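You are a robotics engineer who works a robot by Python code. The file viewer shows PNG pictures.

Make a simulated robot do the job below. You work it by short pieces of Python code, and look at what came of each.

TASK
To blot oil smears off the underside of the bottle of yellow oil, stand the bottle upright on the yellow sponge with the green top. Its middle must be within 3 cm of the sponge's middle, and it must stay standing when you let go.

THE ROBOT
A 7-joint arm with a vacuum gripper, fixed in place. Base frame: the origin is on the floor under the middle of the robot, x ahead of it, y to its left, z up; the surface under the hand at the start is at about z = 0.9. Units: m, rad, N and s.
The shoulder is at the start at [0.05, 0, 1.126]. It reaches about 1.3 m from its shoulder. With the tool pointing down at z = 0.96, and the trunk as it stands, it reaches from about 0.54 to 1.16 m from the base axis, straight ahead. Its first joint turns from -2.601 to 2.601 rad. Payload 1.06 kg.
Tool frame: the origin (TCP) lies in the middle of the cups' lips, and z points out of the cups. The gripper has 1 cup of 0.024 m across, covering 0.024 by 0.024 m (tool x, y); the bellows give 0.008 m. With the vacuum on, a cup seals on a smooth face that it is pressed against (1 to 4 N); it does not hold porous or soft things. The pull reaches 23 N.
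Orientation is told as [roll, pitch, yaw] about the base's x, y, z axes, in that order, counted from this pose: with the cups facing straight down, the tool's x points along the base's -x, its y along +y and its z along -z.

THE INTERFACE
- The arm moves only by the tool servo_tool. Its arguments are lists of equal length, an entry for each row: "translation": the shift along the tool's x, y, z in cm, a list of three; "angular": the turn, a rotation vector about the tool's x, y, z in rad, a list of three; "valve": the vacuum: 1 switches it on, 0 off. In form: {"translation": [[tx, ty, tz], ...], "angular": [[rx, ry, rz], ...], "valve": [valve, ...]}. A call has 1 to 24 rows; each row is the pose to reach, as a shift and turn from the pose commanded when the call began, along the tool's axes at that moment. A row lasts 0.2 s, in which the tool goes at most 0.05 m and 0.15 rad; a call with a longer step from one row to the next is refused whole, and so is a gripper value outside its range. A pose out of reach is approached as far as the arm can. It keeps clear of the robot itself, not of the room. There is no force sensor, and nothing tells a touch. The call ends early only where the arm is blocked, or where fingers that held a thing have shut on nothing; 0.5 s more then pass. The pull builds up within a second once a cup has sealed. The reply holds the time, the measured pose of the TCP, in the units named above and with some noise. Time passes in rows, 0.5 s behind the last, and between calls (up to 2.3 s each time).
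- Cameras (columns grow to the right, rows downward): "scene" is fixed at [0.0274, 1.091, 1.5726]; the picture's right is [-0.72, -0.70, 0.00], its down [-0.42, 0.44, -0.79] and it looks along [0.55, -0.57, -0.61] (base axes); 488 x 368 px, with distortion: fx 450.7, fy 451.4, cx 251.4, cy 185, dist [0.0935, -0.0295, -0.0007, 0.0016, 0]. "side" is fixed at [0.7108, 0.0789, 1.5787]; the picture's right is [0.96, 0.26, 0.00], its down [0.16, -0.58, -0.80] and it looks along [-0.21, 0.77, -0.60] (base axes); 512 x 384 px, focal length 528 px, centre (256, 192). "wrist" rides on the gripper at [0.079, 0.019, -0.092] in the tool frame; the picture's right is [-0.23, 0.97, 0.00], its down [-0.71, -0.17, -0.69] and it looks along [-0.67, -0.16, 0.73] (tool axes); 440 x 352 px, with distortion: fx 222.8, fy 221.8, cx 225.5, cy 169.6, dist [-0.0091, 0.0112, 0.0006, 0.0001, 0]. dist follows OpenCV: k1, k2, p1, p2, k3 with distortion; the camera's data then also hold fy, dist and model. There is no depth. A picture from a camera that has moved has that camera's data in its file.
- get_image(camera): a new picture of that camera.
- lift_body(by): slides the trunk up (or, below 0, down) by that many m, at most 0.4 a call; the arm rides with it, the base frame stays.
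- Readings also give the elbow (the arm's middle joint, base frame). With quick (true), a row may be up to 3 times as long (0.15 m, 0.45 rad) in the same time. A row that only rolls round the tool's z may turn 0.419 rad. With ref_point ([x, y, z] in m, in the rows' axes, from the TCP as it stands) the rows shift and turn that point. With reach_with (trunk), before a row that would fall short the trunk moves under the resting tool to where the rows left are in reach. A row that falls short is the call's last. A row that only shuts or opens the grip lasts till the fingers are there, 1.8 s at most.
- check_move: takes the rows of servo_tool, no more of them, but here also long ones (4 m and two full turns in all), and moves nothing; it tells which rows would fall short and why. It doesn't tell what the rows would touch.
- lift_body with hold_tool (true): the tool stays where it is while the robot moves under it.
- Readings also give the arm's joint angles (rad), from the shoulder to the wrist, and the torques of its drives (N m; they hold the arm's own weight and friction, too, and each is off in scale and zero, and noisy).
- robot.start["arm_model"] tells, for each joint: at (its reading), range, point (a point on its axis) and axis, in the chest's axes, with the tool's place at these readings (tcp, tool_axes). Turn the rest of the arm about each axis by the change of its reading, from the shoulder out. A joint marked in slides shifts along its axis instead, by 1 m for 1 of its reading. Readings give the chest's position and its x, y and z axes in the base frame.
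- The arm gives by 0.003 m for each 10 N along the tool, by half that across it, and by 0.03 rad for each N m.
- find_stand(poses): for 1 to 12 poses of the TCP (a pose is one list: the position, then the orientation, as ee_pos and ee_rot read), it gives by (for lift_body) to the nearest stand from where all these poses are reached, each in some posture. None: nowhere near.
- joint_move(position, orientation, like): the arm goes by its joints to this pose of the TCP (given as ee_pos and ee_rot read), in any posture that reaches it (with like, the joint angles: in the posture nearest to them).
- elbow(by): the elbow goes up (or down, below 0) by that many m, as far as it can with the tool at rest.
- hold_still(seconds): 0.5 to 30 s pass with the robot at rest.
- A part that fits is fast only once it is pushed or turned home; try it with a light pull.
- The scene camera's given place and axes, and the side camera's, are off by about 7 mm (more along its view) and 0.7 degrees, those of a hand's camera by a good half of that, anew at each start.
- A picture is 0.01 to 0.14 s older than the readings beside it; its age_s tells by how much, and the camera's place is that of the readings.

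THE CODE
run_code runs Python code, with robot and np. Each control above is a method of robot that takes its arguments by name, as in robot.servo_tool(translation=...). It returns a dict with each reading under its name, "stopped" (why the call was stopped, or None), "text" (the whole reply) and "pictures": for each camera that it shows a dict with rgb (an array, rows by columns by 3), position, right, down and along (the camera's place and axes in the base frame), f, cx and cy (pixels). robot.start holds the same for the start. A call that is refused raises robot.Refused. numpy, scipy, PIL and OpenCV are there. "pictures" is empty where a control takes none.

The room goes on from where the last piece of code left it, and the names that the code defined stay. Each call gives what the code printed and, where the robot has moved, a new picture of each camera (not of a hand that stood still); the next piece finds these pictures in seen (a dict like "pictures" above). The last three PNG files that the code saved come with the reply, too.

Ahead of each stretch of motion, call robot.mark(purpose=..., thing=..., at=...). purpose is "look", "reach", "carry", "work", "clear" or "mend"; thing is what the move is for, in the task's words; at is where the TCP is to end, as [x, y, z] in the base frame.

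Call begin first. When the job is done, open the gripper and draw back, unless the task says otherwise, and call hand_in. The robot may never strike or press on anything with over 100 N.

Request:
begin()

```text
The code runs in /workdir/runs/start0.
time_s: 0.0
ee_pos: [0.4584, 0.5519, 1.1929]
ee_rot: [0.0, 0.0, 0.001]
joint angles: [-0.934, 1.934, 0.127, 0.127, 0.0, -1.934, 0.934]
joint torques: [-0.7, 20.02, 14.08, 7.97, -0.01, -0.1, -0.14]
elbow: [0.4023, 0.4766, 1.3524]
trunk travel left (down, up): [-0.621, 0.089]
chest position: [0.001, 0.001, 1.1255]
chest axes: [[1.0, 0.0004, 0.0], [-0.0004, 1.0, -0.0002], [0.0, 0.0002, 1.0]]
at 0 s; pictures: scene, wrist, side
```

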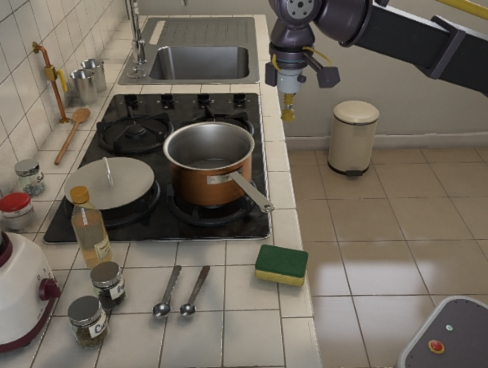

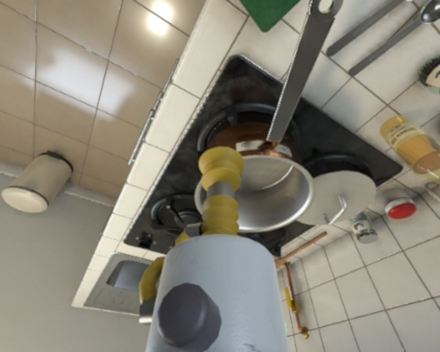

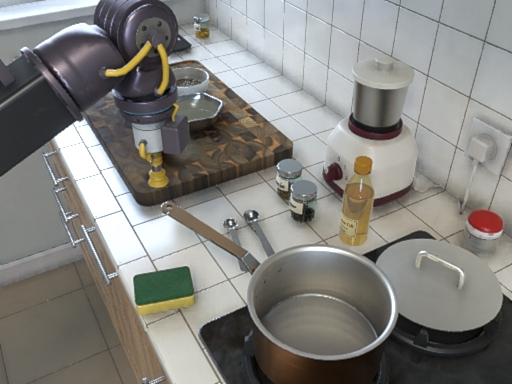

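```python
import cv2
from PIL import Image
S=robot.start
print({k:v for k,v in S.items() if k not in('pictures',)})
for k,p in S['pictures'].items():
    print(k,{a:b for a,b in p.items() if a!='rgb'})
def crop(p,box,s,name,grid=10):
    im=Image.fromarray(np.asarray(p['rgb']).astype(np.uint8)).crop(box).resize(((box[2]-box[0])*s,(box[3]-box[1])*s),Image.BICUBIC)
    a=np.array(im)
    if grid:
      for x in range((box[0]//grid+1)*grid,box[2],grid):
        X=int((x-box[0]+.5)*s); cv2.line(a,(X,0),(X,8),(255,0,0),1); cv2.putText(a,str(x),(X-12,20),0,.35,(255,0,0),1)
      for y in range((box[1]//grid+1)*grid,box[3],grid):
        Y=int((y-box[1]+.5)*s); cv2.line(a,(0,Y),(8,Y),(255,0,0),1); cv2.putText(a,str(y),(10,Y+4),0,.35,(255,0,0),1)
    Image.fromarray(a).save(name)
P=S['pictures']
crop(P['scene'],(40,170,160,300),7,'a.png')
crop(P['side'],(300,140,410,260),8,'b.png')
crop(P['wrist'],(340,80,440,220),6,'c.png')
```

```text
{'stopped': None, 'text': 'time_s: 0.0\nee_pos: [0.4584, 0.5519, 1.1929]\nee_rot: [0.0, 0.0, 0.001]\njoint angles: [-0.934, 1.934, 0.127, 0.127, 0.0, -1.934, 0.934]\njoint torques: [-0.7, 20.02, 14.08, 7.97, -0.01, -0.1, -0.14]\nelbow: [0.4023, 0.4766, 1.3524]\ntrunk travel left (down, up): [-0.621, 0.089]\nchest position: [0.001, 0.001, 1.1255]\nchest axes: [[1.0, 0.0004, 0.0], [-0.0004, 1.0, -0.0002], [0.0, 0.0002, 1.0]]', 'time_s': 0.0, 'ee_pos': [0.4584, 0.5519, 1.1929], 'ee_rot': [0.0, 0.0, 0.001], 'joint angles': [-0.934, 1.934, 0.127, 0.127, 0.0, -1.934, 0.934], 'joint torques': [-0.7, 20.02, 14.08, 7.97, -0.01, -0.1, -0.14], 'elbow': [0.4023, 0.4766, 1.3524], 'trunk travel left (down, up)': [-0.621, 0.089], 'chest position': [0.001, 0.001, 1.1255], 'chest axes': [[1.0, 0.0004, 0.0], [-0.0004, 1.0, -0.0002], [0.0, 0.0002, 1.0]], 'arm_model':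 {'at': [-0.93358, 1.93348, 0.12723, 0.12723, 0.0, -1.93348, 0.93323], 'range': [[-2.56563, 2.56563], [0.66323, 2.40855], [0.0, 0.31416], [0.0, 0.31416], [-2.86234, 2.86234], [-2.00713, 2.00713], [-3.00197, 3.00197]], 'point': [[0.05, -0.0002, -0.1299], [0.05, -0.0002, 0.0001], [0.321, 0.3659, 0.173], [0.4029, 0.4765, 0.2252], [0.4029, 0.4765, 0.2252], [0.4585, 0.5517, 0.2607], [0.4585, 0.5517, 0.1957]], 'axis': [[0.0, 0.0002, -1.0], [0.8038, -0.595, -0.0001], [0.5563, 0.7514, 0.3549], [0.5563, 0.7514, 0.3549], [0.5563, 0.7514, 0.3549], [0.8037, -0.595, 0.0], [0.0, 0.0001, -1.0]], 'slides': [False, False, True, True, False, False, False], 'tcp': [0.4585, 0.5517, 0.0677], 'tool_axes': [[-1.0, -0.0004, 0.0], [-0.0004, 1.0, 0.0001], [0.0, 0.0001, -1.0]]}}
scene {'position': array([0.0274, 1.091 , 1.5726]), 'right': array([-0.7174, -0.6966,  0.    ]), 'down': array([-0.4234,  0.436 , -0.7941]), 'along': array([ 0.5532, -0.5697, -0.6078]), 'f': 450.7, 'cx': 251.4, 'cy': 185.0, 'fy': 451.4, 'dist': array([ 0.0935, -0.0295, -0.0007,  0.0016,  0.    ]), 'model': 'radial', 'age_s': 0.092}
wrist {'position': array([0.38  , 0.572 , 1.2866]), 'right': array([2.341e-01, 9.722e-01, 1.000e-04]), 'down': array([ 0.7077, -0.1706,  0.6856]), 'along': array([ 0.6665, -0.1604, -0.728 ]), 'f': 222.8, 'cx': 225.5, 'cy': 169.6, 'fy': 221.8, 'dist': array([-0.0091,  0.0112,  0.0006,  0.0001,  0.    ]), 'model': 'radial', 'age_s': 0.031}
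side {'position': array([0.7108, 0.0789, 1.5787]), 'right': array([0.9643, 0.2648, 0.    ]), 'down': array([ 0.1601, -0.5832, -0.7964]), 'along': array([-0.2109,  0.768 , -0.6048]), 'f': 527.5, 'cx': 256.0, 'cy': 192.0, 'age_s': 0.119}
at 0 s; pictures: a.png, b.png, c.png
```

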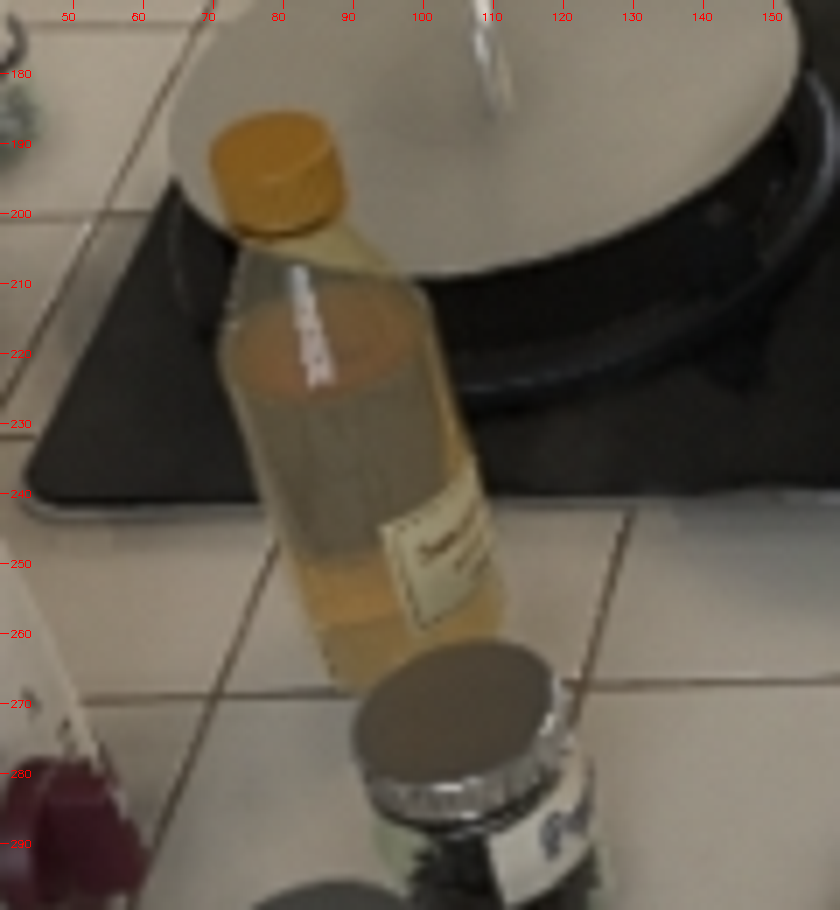

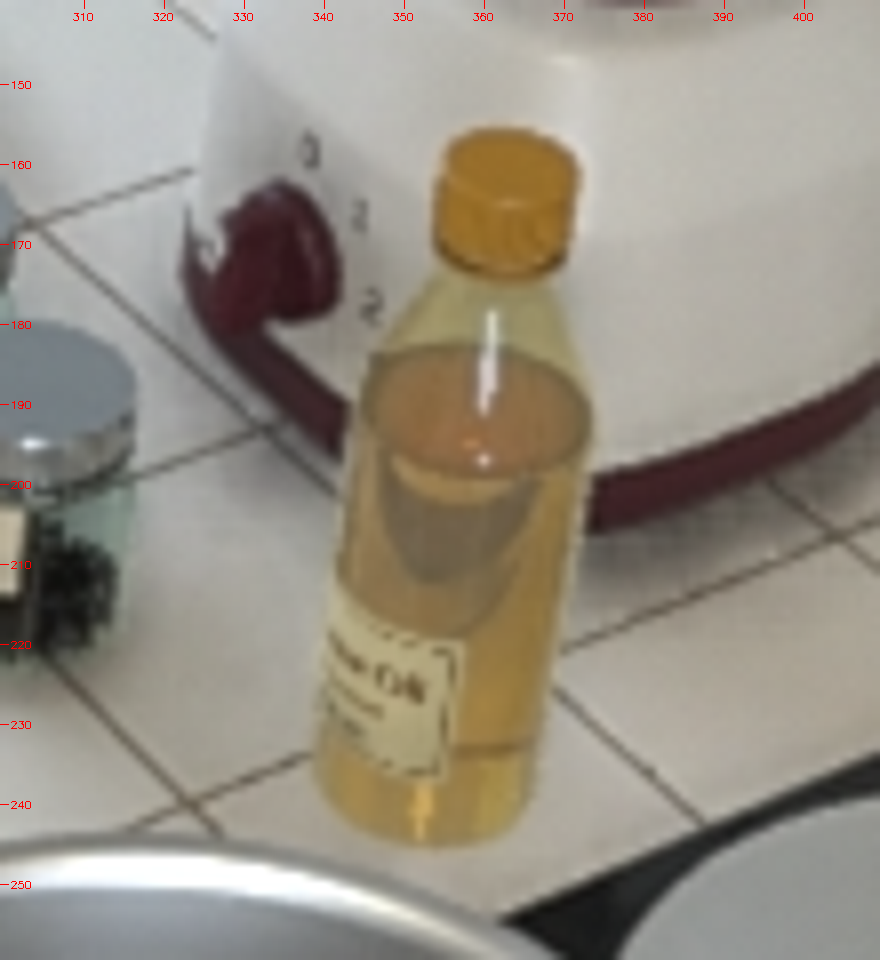

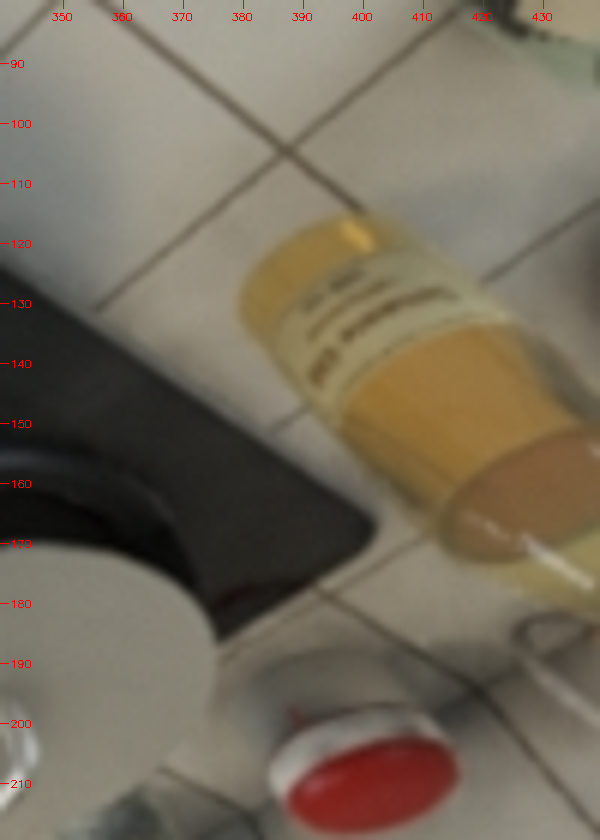

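```python
def KD(p):
    K=np.array([[p['f'],0,p['cx']],[0,p.get('fy',p['f']),p['cy']],[0,0,1.]])
    return K,np.array(p.get('dist',np.zeros(5)),float)
def ray(p,uv):
    K,D=KD(p)
    n=cv2.undistortPoints(np.array([[uv]],float),K,D)[0,0]
    d=n[0]*np.array(p['right'])+n[1]*np.array(p['down'])+np.array(p['along'])
    return np.array(p['position']),d/np.linalg.norm(d)
def proj(p,X):
    K,D=KD(p);X=np.atleast_2d(X)
    c=(X-p['position'])@np.array([p['right'],p['down'],p['along']]).T
    return cv2.projectPoints(c,np.zeros(3),np.zeros(3),K,D)[0][:,0]
def tri(obs):
    A=np.zeros((3,3));b=np.zeros(3);rs=[ray(p,uv) for p,uv in obs]
    for o,d in rs:
        M=np.eye(3)-np.outer(d,d);A+=M;b+=M@o
    X=np.linalg.solve(A,b)
    return X.round(4),[round(float(np.linalg.norm(np.cross(X-o,d))),4) for o,d in rs]
def onz(p,uv,z):
    o,d=ray(p,uv);return (o+d*(z-o[2])/d[2]).round(4)
print('cap',tri([(P['scene'],(78.5,190.6)),(P['side'],(363.4,160.2))]))
print('tcp',proj(P['scene'],np.array(S['ee_pos'])),proj(P['side'],np.array(S['ee_pos'])),proj(P['wrist'],np.array(S['ee_pos'])))
crop(P['scene'],(240,230,320,300),11,'a.png')
crop(P['side'],(120,255,210,325),10,'b.png')
a=[]
crop(P['scene'],(265,70,315,130),10,'c1.png');crop(P['side'],(135,135,185,195),10,'c2.png')
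Image.fromarray(np.hstack([np.array(Image.open(n)) for n in('c1.png','c2.png')])).save('c.png')
import os;os.remove('c1.png');os.remove('c2.png')
```

```text
cap (array([0.6882, 0.8502, 1.0765]), [0.0013, 0.0013])
tcp [[290.05782712 117.31713095]] [[160.10019851 184.68469562]] [[223.34381961 160.04694193]]
at 0 s; pictures: a.png, b.png, c.png
```

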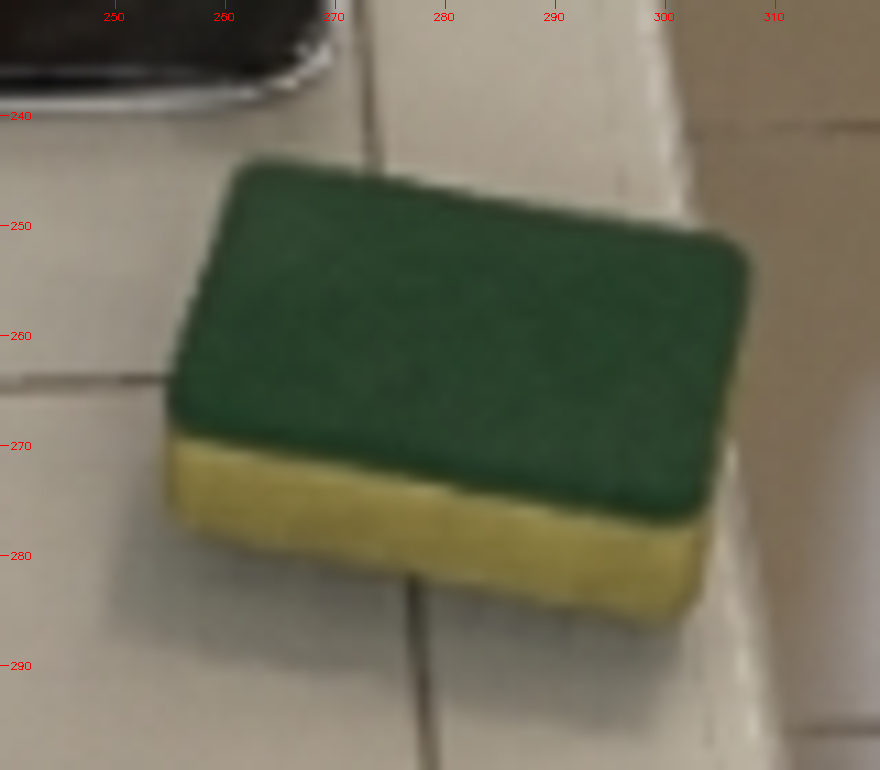

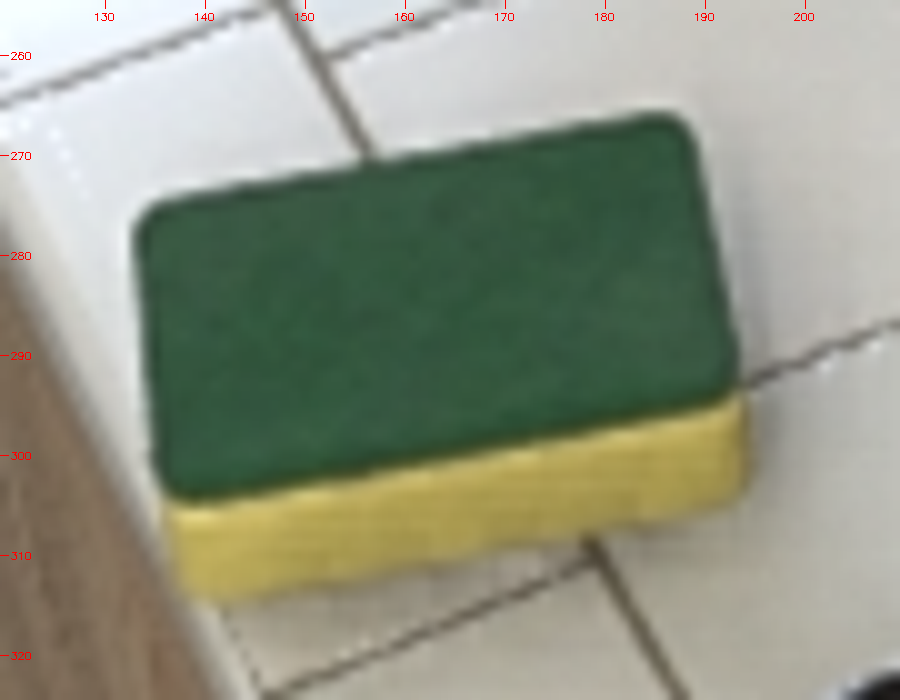

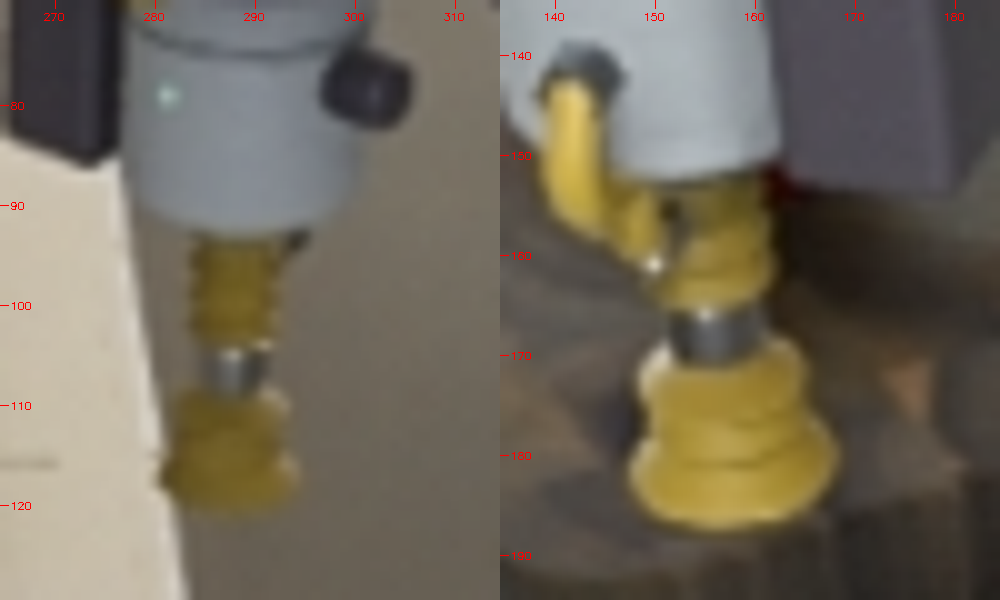

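```python
crop(P['scene'],(0,130,340,368),4,'a.png',20)
crop(P['side'],(80,140,512,384),3,'b.png',20)
crop(P['wrist'],(130,0,440,260),4,'c.png',20)
```

```text
at 0 s; pictures: a.png, b.png, c.png
```

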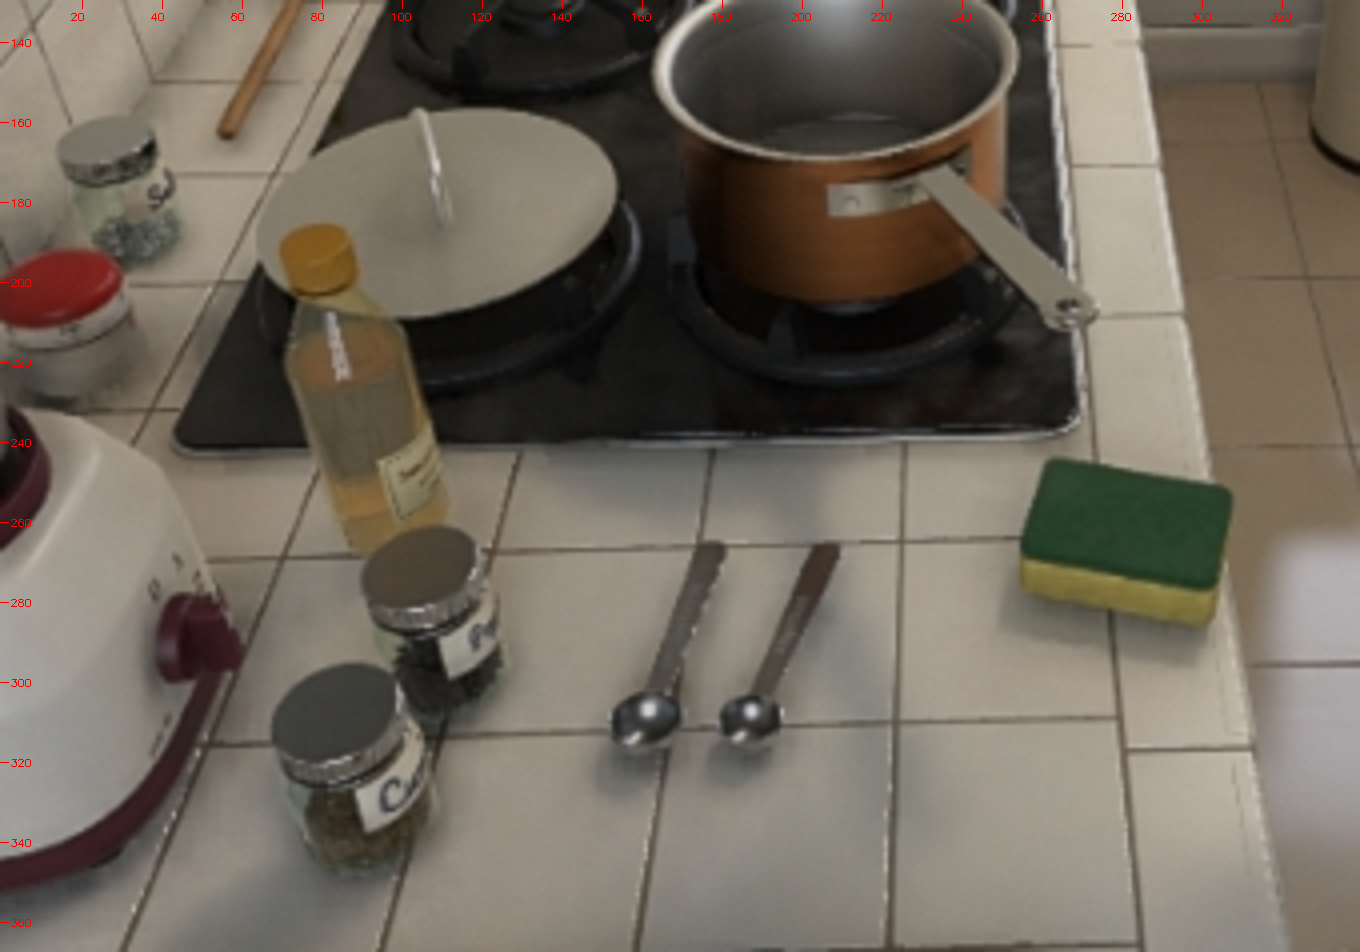

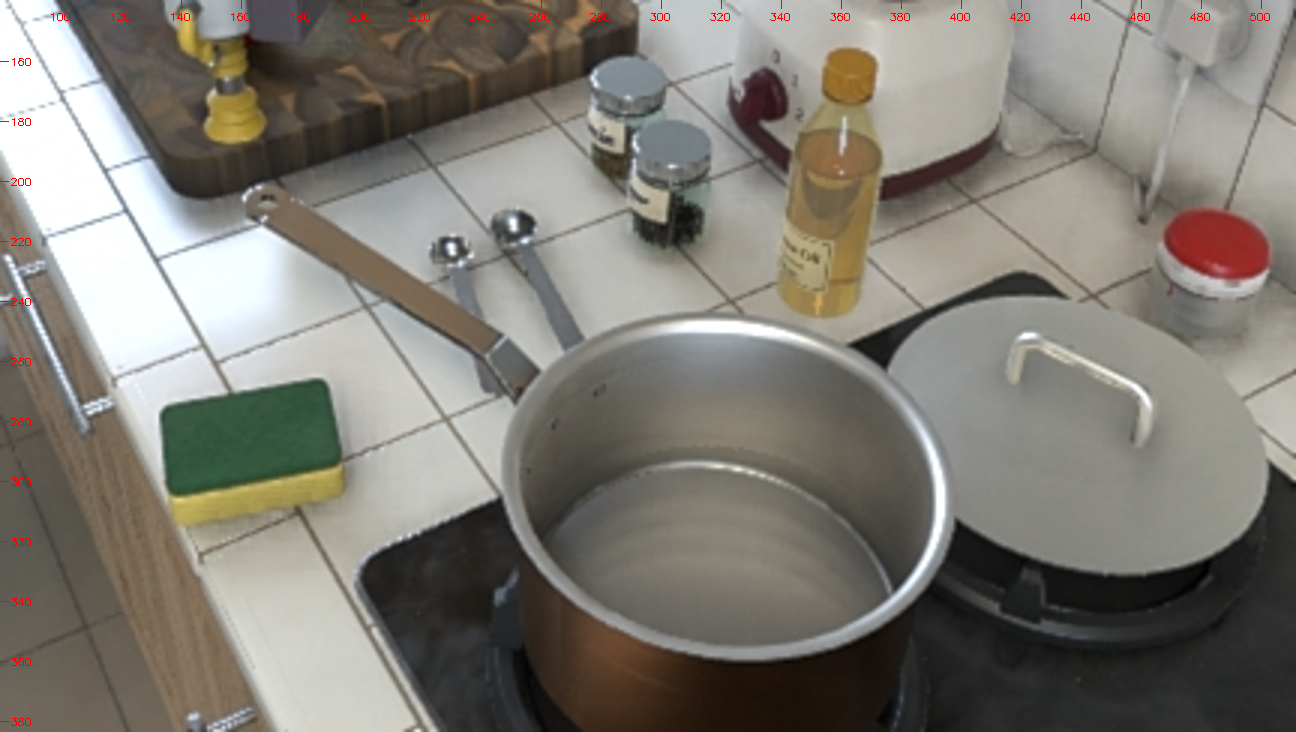

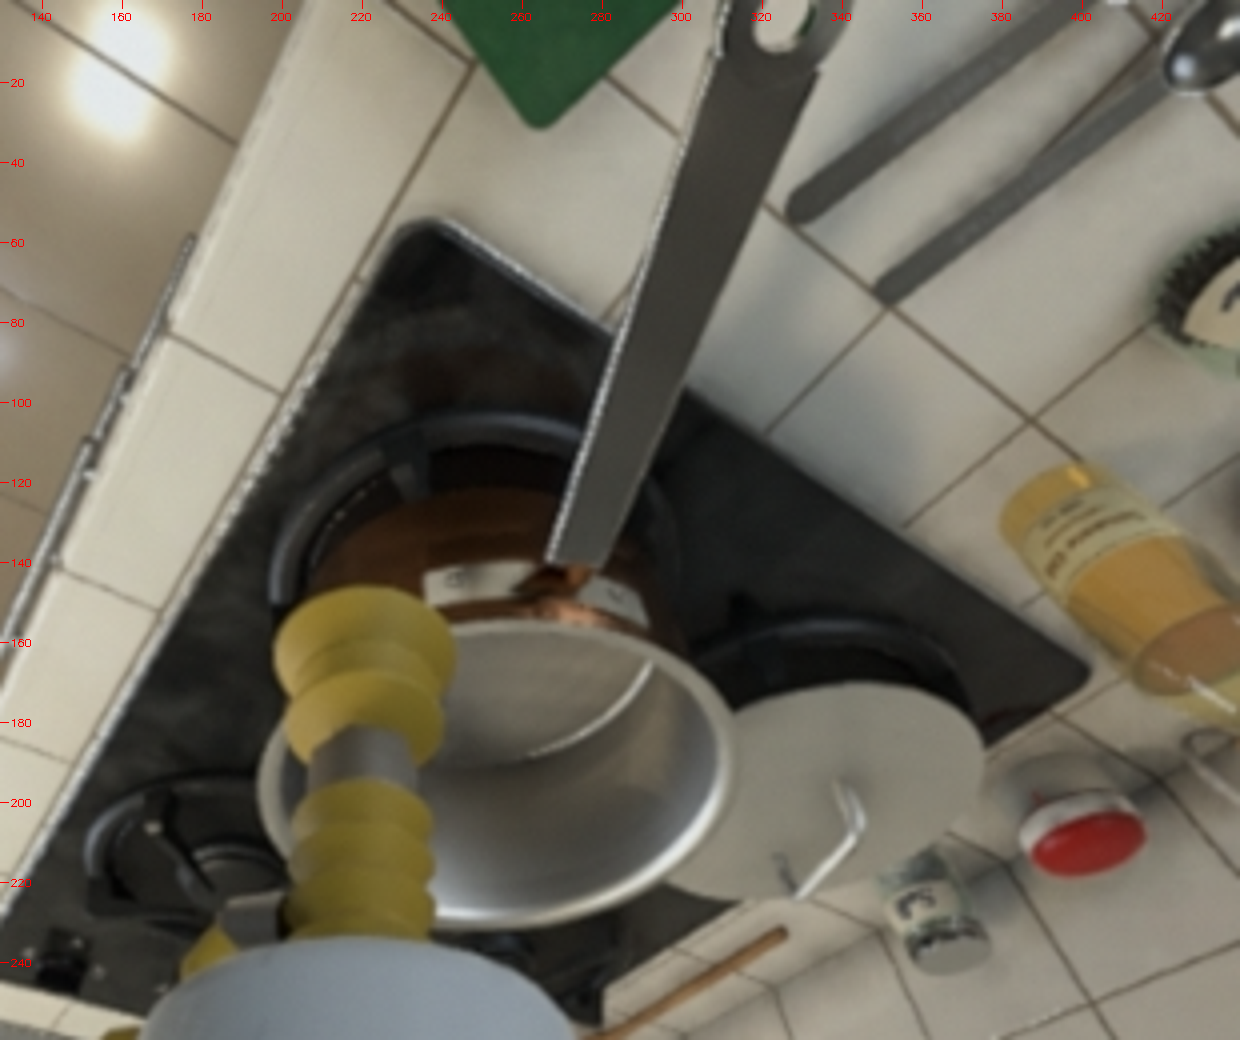

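```python
from scipy.optimize import least_squares
from scipy.spatial.transform import Rotation as Ro
sc=lambda x,y:(x/4-.5,130+y/4-.5)
sd=lambda x,y:(80+x/3-.5,140+y/3-.5)
wr=lambda x,y:(130+x/4-.5,y/4-.5)
R0=np.diag([-1.,1,-1])
def Rtool(rot): return Ro.from_euler('xyz',rot).as_matrix()@R0
views={'scene':('scene',P['scene'],np.eye(3)),'side':('side',P['side'],np.eye(3)),'w0':('wrist',P['wrist'],Rtool(S['ee_rot']))}
grid={(0,1):{'scene':sc(903,541),'side':sd(447,419)},
(0,2):{'scene':sc(701,546),'w0':wr(888,308)},
(0,3):{'scene':sc(494,551),'side':sd(733,302),'w0':wr(1031,420)},
(0,4):{'scene':sc(283,557)},(0,5):{'side':sd(975,201)},
(1,0):{'scene':sc(1120,716),'side':sd(217,364)},
(1,1):{'scene':sc(896,722),'side':sd(367,307)},
(1,4):{'scene':sc(207,744),'side':sd(759,160)},
(2,0):{'scene':sc(1139,943),'side':sd(158,260)},
(2,2):{'side':sd(436,165)},(2,3):{'side':sd(556,124)},(2,4):{'side':sd(672,85)},
(-1,5):{'scene':sc(150,411),'side':sd(1093,297),'w0':wr(1051,712)}}
free={'E1':{'scene':sc(1124,749),'side':sd(207,347)},'E0':{'side':sd(298,511),'w0':wr(473,66)},
'hole':{'scene':sc(1070,306),'side':sd(268,205),'w0':wr(782,22)},
'red':{'scene':sc(58,286),'side':sd(1216,242),'w0':wr(1088,843)},
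'pep':{'scene':sc(421,565),'side':sd(671,143)},'cum':{'scene':sc(338,706),'side':sd(628,77)},
'cap':{'scene':(78.5,190.6),'side':(363.4,160.2)},
'sponge':{'scene':(281.3,259.0),'side':(162.9,283.7)}}
known=[('scene',np.array(S['ee_pos']),(287.6,117.0)),('side',np.array(S['ee_pos']),(158.0,181.3)),('w0',np.array(S['ee_pos']),wr(365,657))]
def adj(p,c,Rt=np.eye(3)):
    q=dict(p);R=Ro.from_rotvec(Rt@c[3:]).as_matrix()
    q['position']=np.array(p['position'])+Rt@c[:3]
    for k in('right','down','along'):q[k]=R@np.array(p[k])
    return q
def BA():
    names=list(free)
    x0=np.r_[np.zeros(18),onz(P['scene'],sc(1103,537),.9),0.77,0.1,0.1,np.concatenate([tri([(views[v][1],uv) for v,uv in free[n].items()])[0] for n in names])]
    def un(x):
        C={'scene':x[:6],'side':x[6:12],'wrist':x[12:18]}
        return C,{v:adj(p,C[c],Rt) for v,(c,p,Rt) in views.items()}
    def res(x):
        C,V=un(x);r=[]
        for c in C:
            s=.55 if c=='wrist' else 1
            r+=list(C[c][:3]/(.005*s))+list(C[c][3:]/(.008*s))
        o=x[18:21];a=x[21];u=np.array([np.cos(a),np.sin(a),0]);w=np.array([-np.sin(a),np.cos(a),0])
        for (i,j),ob in grid.items():
            for v,uv in ob.items(): r+=list((proj(V[v],o+u*j*x[22]+w*i*x[23])[0]-uv)/.5)
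        for k,n in enumerate(names):
            for v,uv in free[n].items(): r+=list((proj(V[v],x[24+3*k:27+3*k])[0]-uv)/.7)
        for v,X,uv in known: r+=list((proj(V[v],X)[0]-uv)/(.6 if views[v][0]!='wrist' else 1.5))
        return np.array(r)
    s=least_squares(res,x0,loss='soft_l1',x_scale=.01);x=s.x
    sdv=np.sqrt(np.diag(np.linalg.inv(s.jac.T@s.jac)))
    print('cost',s.cost,len(s.fun),np.abs(s.fun).max());print(x[:18].reshape(3,6).round(4));print('grid',x[18:24].round(4),sdv[18:24].round(4))
    F={n:x[24+3*k:27+3*k] for k,n in enumerate(names)}
    for k,n in enumerate(names):print(n,F[n].round(4),sdv[24+3*k:27+3*k].round(4))
    return (*un(x),F,x,s)
C,V,F,x,s=BA()
print(s.fun.round(1))
```

```text
cost 12.59534934121207 106 1.8766255798422549
[[-0.0008  0.0007 -0.0045  0.0004 -0.0087 -0.0093]
 [ 0.003   0.001   0.0003 -0.0069 -0.001   0.0006]
 [ 0.0017  0.0014  0.0007 -0.0013 -0.0012 -0.0006]]
grid [0.4274 0.6086 0.8979 0.7849 0.1008 0.1088] [0.0012 0.0013 0.0022 0.0041 0.0006 0.0007]
E1 [0.3383 0.6974 0.8975] [0.0017 0.0019 0.0025]
E0 [0.442  0.5914 0.9008] [0.0014 0.0015 0.0029]
hole [0.4211 0.6433 1.0709] [0.0011 0.0012 0.0015]
red [0.921  0.8928 0.9532] [0.0036 0.003  0.0024]
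pep [0.5877 0.8778 0.9728] [0.0022 0.0024 0.0022]
cum [0.5455 0.9407 0.9739] [0.0023 0.0026 0.0023]
cap [0.6919 0.8435 1.075 ] [0.0023 0.0024 0.0017]
sponge [0.4074 0.6142 0.9291] [0.0015 0.0017 0.0023]
[-0.2  0.1 -0.9  0.1 -1.1 -1.2  0.6  0.2  0.1 -0.9 -0.1  0.1  0.6  0.5
  0.3 -0.3 -0.3 -0.1 -0.8 -0.4  0.3 -0.1 -1.3 -0.4  0.5 -0.5 -0.5  0.
 -0.8 -0.1 -1.4  0.1  0.4  0.2 -0.2  0.5 -0.3  0.2 -0.5 -0.1 -0.3 -0.2
  0.7  0.2  0.2  0.4  0.2  1.   0.6  0.3 -1.   0.1 -1.9  0.7  0.9 -0.1
  0.8 -0.4  1.  -0.4 -0.1 -0.5  1.8  1.2 -0.4 -0.1 -0.4  0.1  0.3 -0.1
 -0.2 -0.2  0.2  0.3  0.2 -0.4 -0.1  0.  -0.2 -0.1 -0.  -0.3 -0.4 -0.3
  0.5  0.3  0.5 -0.3  0.3  0.2  0.4 -0.3 -0.3 -0.3 -0.3  0.3  0.4  0.1
  0.3 -0.1  0.3 -0.1  0.1  0.1  0.4 -0.2]
at 0 s; pictures: none, as the robot has not moved
```

```python
print('sponge corners')
cs=[tri([(V['scene'],a),(V['side'],b)]) for a,b in [((261.3,243.3),(194.0,292.0)),((308.6,251.2),(135.2,303.8)),((303.5,276.0),(132.6,275.0)),((253.9,267.3),(188.4,265.0))]]
for c in cs:print(c)
SC=np.array([c[0] for c in cs]);print(SC.mean(0),np.linalg.norm(SC-np.roll(SC,1,0),axis=1))
print('counter edge',[onz(V['scene'],uv,.899) for uv in[(299,235),(308,288)]],[onz(V['side'],uv,.899) for uv in[(122,275),(145,322)]])
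print('handle root',tri([(V['scene'],sc(935,172)),(V['side'],sd(494,347)),(V['w0'],wr(577,562))]))
print('pot',tri([(V['scene'],sc(836,62)),(V['side'],sd(724,472))]))
print('bottle base',onz(V['side'],(352,236),.899))
# overlay bottle model
def circ(c,r,n=60): 
    t=np.linspace(0,2*np.pi,n);return np.c_[c[0]+r*np.cos(t),c[1]+r*np.sin(t),np.full(n,c[2])]
def over(p,box,s,curves,name=None):
    im=np.array(Image.fromarray(np.asarray(p['rgb']).astype(np.uint8)).crop(box).resize(((box[2]-box[0])*s,(box[3]-box[1])*s),Image.BICUBIC))
    for c in curves:
        uv=(proj(p,c)-box[:2]+.5)*s
        for q in uv: cv2.circle(im,tuple(int(round(v)) for v in q),1,(0,255,255),-1)
    if name: Image.fromarray(im).save(name)
    return im
cp=F['cap']
prof=[(0,.0145),(-.018,.015),(-.055,.0265),(-.172,.0265)]
cur=[circ(cp+[0,0,dz],r) for dz,r in prof]
Image.fromarray(np.hstack([over(V['scene'],(60,175,125,285),8,cur),over(V['side'],(325,145,390,255),8,cur)])).save('a.png')
h=F['hole']
cur=[circ(h,.013),circ(h,.005)]
Image.fromarray(np.hstack([over(V['scene'],(225,165,290,230),9,cur),over(V['side'],(150,190,215,255),9,cur)])).save('b.png')
```

```text
sponge corners
(array([0.4636, 0.6101, 0.9301]), [0.0004, 0.0004])
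(array([0.3822, 0.5625, 0.9297]), [0.0, 0.0])
(array([0.3504, 0.6187, 0.9291]), [0.0001, 0.0001])
(array([0.4319, 0.6658, 0.9285]), [0.0, 0.0])
[0.407025 0.614275 0.92935 ] [0.06410881 0.09429677 0.06457585 0.09413299]
counter edge [array([0.4436, 0.513 , 0.899 ]), array([0.3414, 0.6137, 0.899 ])] [array([0.3156, 0.6386, 0.899 ]), array([0.3981, 0.5551, 0.899 ])]
handle root (array([0.555 , 0.5943, 1.0519]), [0.0006, 0.0008, 0.0012])
pot (array([0.6726, 0.5531, 1.0452]), [0.0009, 0.0009])
bottle base [0.6918 0.8468 0.899 ]
at 0 s; pictures: a.png, b.png
```

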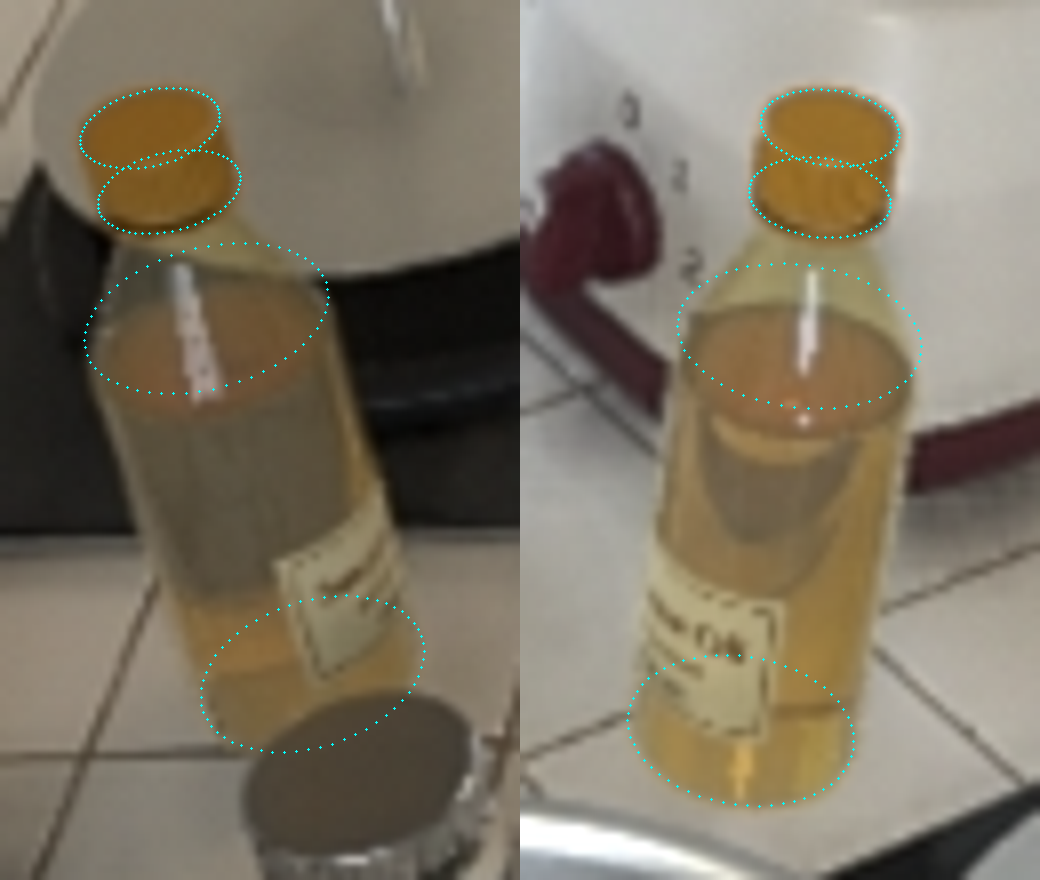

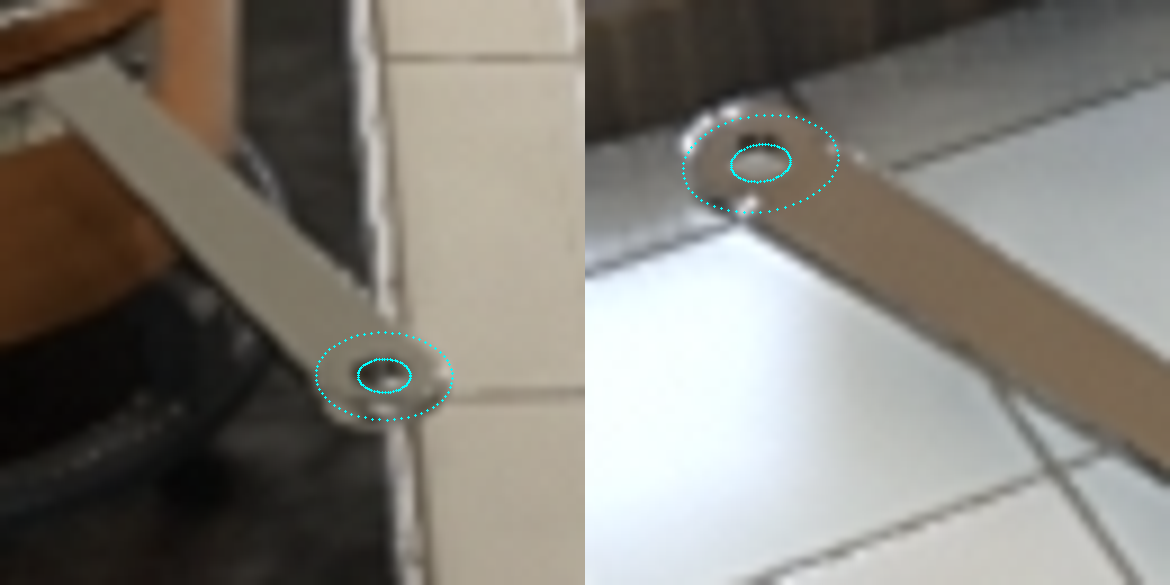

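```python
print('blender base',onz(V['side'],(368,172),.90),'lid',[onz(V['side'],(383,72),z) for z in(1.1,1.15,1.2)])
cmd=np.array([0.4585,0.5519,1.193])
from scipy.interpolate import PchipInterpolator,CubicSpline
def path(wps,n):
    W=np.vstack([cmd]+[np.array(w,float) for w in wps])
    d=np.r_[0,np.cumsum(np.linalg.norm(np.diff(W,axis=0),axis=1))]
    f=PchipInterpolator(d,W,axis=0);t=np.arange(1,n+1)/n
    return f(d[-1]*(.5-.5*np.cos(np.pi*t)))
def rows(pts,valve):
    n=len(pts)
    return dict(translation=((pts-cmd)@R0*100).round(4).tolist(),angular=[[0,0,0]]*n,valve=list(valve) if np.ndim(valve) else [valve]*n)
def go(pts,valve):
    global cmd
    r=robot.servo_tool(**rows(pts,valve));print(r['stopped'],r['text'])
    cmd=pts[-1].copy() if r['stopped'] is None else np.array(r['ee_pos'])
    return r
pts=path([[0.66,0.805,1.145],[0.692,0.8435,1.10]],15)
print(np.linalg.norm(np.diff(np.vstack([cmd,pts]),axis=0),axis=1).max())
print(robot.check_move(**rows(np.vstack([pts,[[.692,.8435,1.068],[.69,.84,1.14],[.40,.73,1.14],[.35,.65,1.13],[.3995,.606,1.10]]]),0))['text'])
```

```text
blender base [0.6996 1.0653 0.9   ] lid [array([0.6967, 1.1503, 1.1   ]), array([0.6985, 1.0386, 1.15  ]), array([0.7003, 0.9268, 1.2   ])]
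0.04025773675011999
every row is in reach
at 0 s; pictures: scene, wrist, side
```

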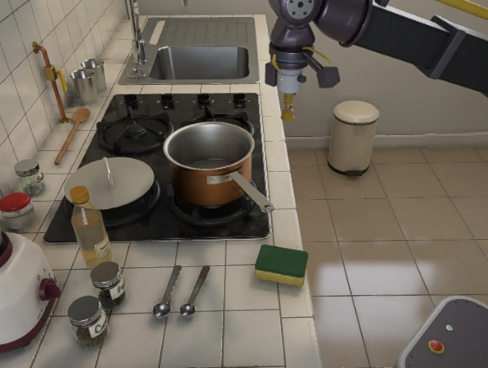

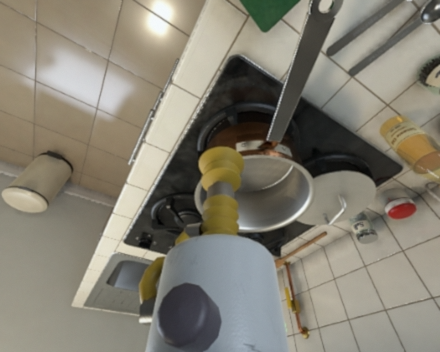

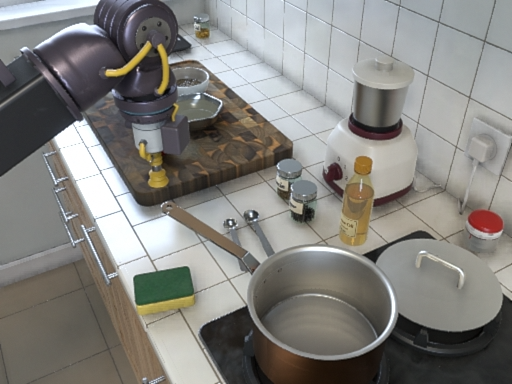

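```python
robot.mark(purpose='reach',thing='bottle of yellow oil',at=[0.692,0.8435,1.075])
r1=go(pts,0)
P1={c:robot.get_image(camera=c)['pictures'][c] for c in('scene','side','wrist')}
e1=np.array(r1['ee_pos']);Rt1=Rtool(r1['ee_rot'])
V1={'scene':adj(P1['scene'],C['scene']),'side':adj(P1['side'],C['side']),'wrist':adj(P1['wrist'],C['wrist'],Rt1)}
cur=[circ(cp,.0145),circ(e1,.012)]
Image.fromarray(np.hstack([over(V1['scene'],(55,155,100,210),12,cur),over(V1['side'],(343,125,388,180),12,cur)])).save('a.png')
over(V1['wrist'],(170,70,280,200),8,cur+[circ(cp-[0,0,.018],.015)],'b.png');
```

```text
None time_s: 3.5
ee_pos: [0.6923, 0.844, 1.1003]
ee_rot: [0.0, 0.0, 0.001]
joint angles: [-0.92, 1.728, 0.297, 0.297, 0.0, -1.728, 0.92]
joint torques: [-0.38, 31.07, 6.31, 3.64, -0.04, -0.01, -0.14]
elbow: [0.6327, 0.7644, 1.277]
joints allow a turn about the tool's z of: [2.094, -3.84]
trunk travel left (down, up): [-0.621, 0.089]
chest position: [0.001, 0.001, 1.1255]
chest axes: [[1.0, 0.0, 0.0], [0.0, 1.0, -0.0002], [0.0, 0.0002, 1.0]]
at 3 s; pictures: scene, wrist, side, a.png, b.png
```

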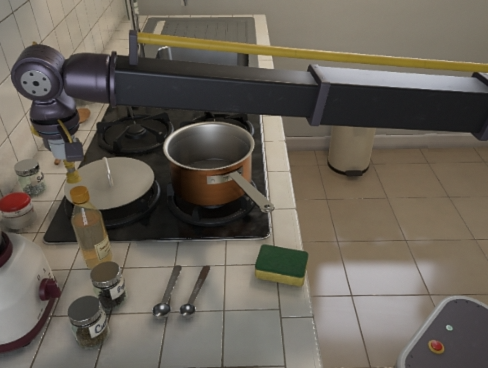

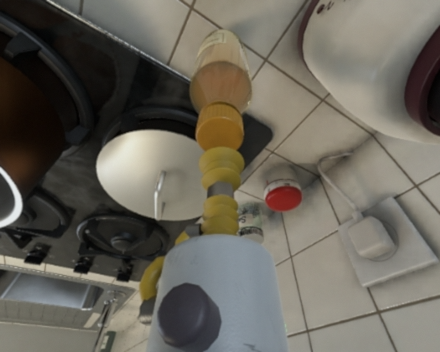

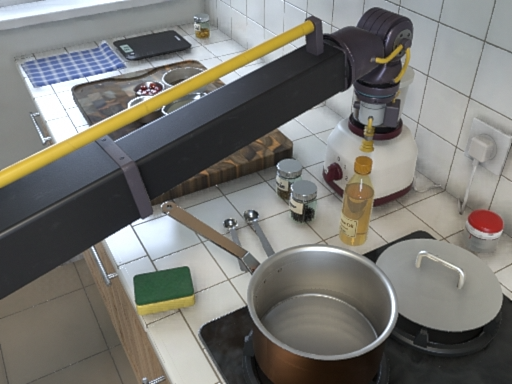

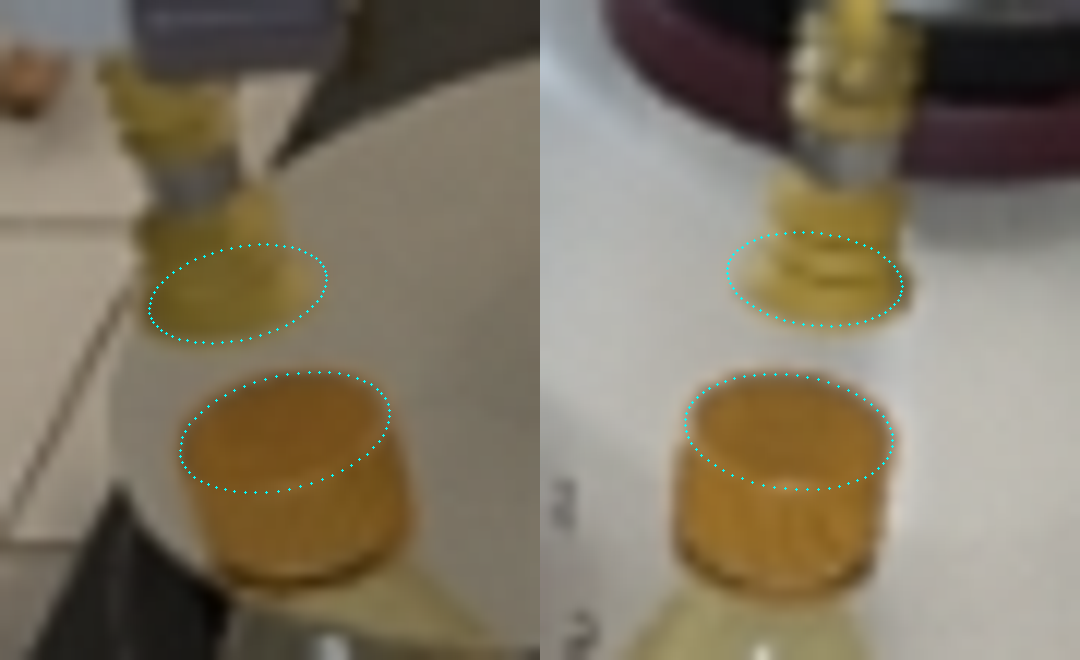

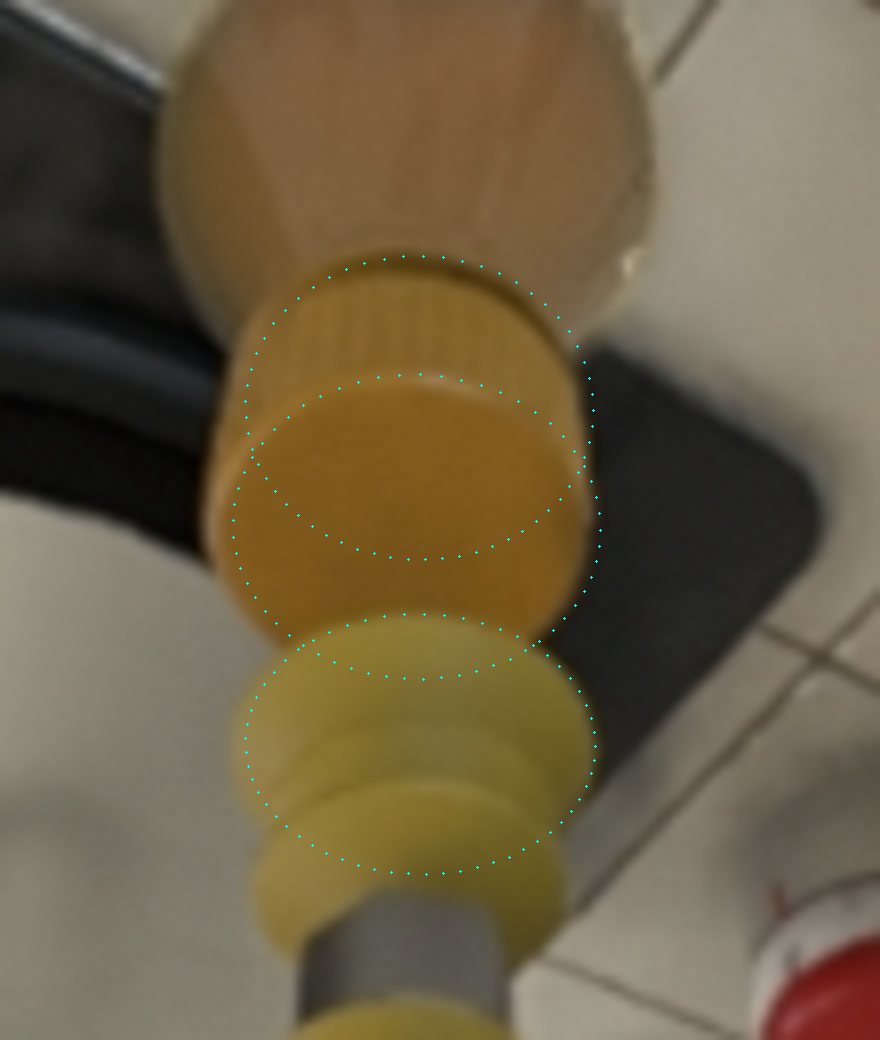

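```python
G=np.array([0.6909,0.8423,1.0712])
robot.mark(purpose='reach',thing='bottle of yellow oil',at=G.tolist())
pts=np.array([[.6914,.8428,1.094],[*G[:2],1.085],[*G[:2],1.078],[*G[:2],1.074],G,G,G,G])
r2=go(pts,[0,0,0,0,1,1,1,1])
def snap(r):
    Q={c:robot.get_image(camera=c)['pictures'][c] for c in('scene','side','wrist')}
    return {'scene':adj(Q['scene'],C['scene']),'side':adj(Q['side'],C['side']),'wrist':adj(Q['wrist'],C['wrist'],Rtool(r['ee_rot']))}
V2=snap(r2)
cur=[circ(cp,.0145),circ(cp-[0,0,.172],.0265)]
Image.fromarray(np.hstack([over(V2['scene'],(50,145,125,280),7,cur),over(V2['side'],(325,115,400,250),7,cur)])).save('a.png')
over(V2['wrist'],(170,70,280,200),8,[circ(cp,.0145),circ(cp-[0,0,.018],.015)],'b.png');
```

```text
None time_s: 5.1
ee_pos: [0.6899, 0.8429, 1.0734]
ee_rot: [0.0, 0.0, 0.001]
joint angles: [-0.922, 1.702, 0.293, 0.293, 0.0, -1.703, 0.92]
joint torques: [0.27, 4.15, 1.81, -0.34, 0.04, -0.09, -0.13]
elbow: [0.6311, 0.7638, 1.2531]
joints allow a turn about the tool's z of: [2.094, -3.84]
trunk travel left (down, up): [-0.621, 0.089]
chest position: [0.0008, 0.0007, 1.1255]
chest axes: [[1.0, 0.0, 0.0002], [0.0, 1.0, 0.0002], [-0.0002, -0.0002, 1.0]]
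at 5 s; pictures: scene, wrist, side, a.png, b.png
```

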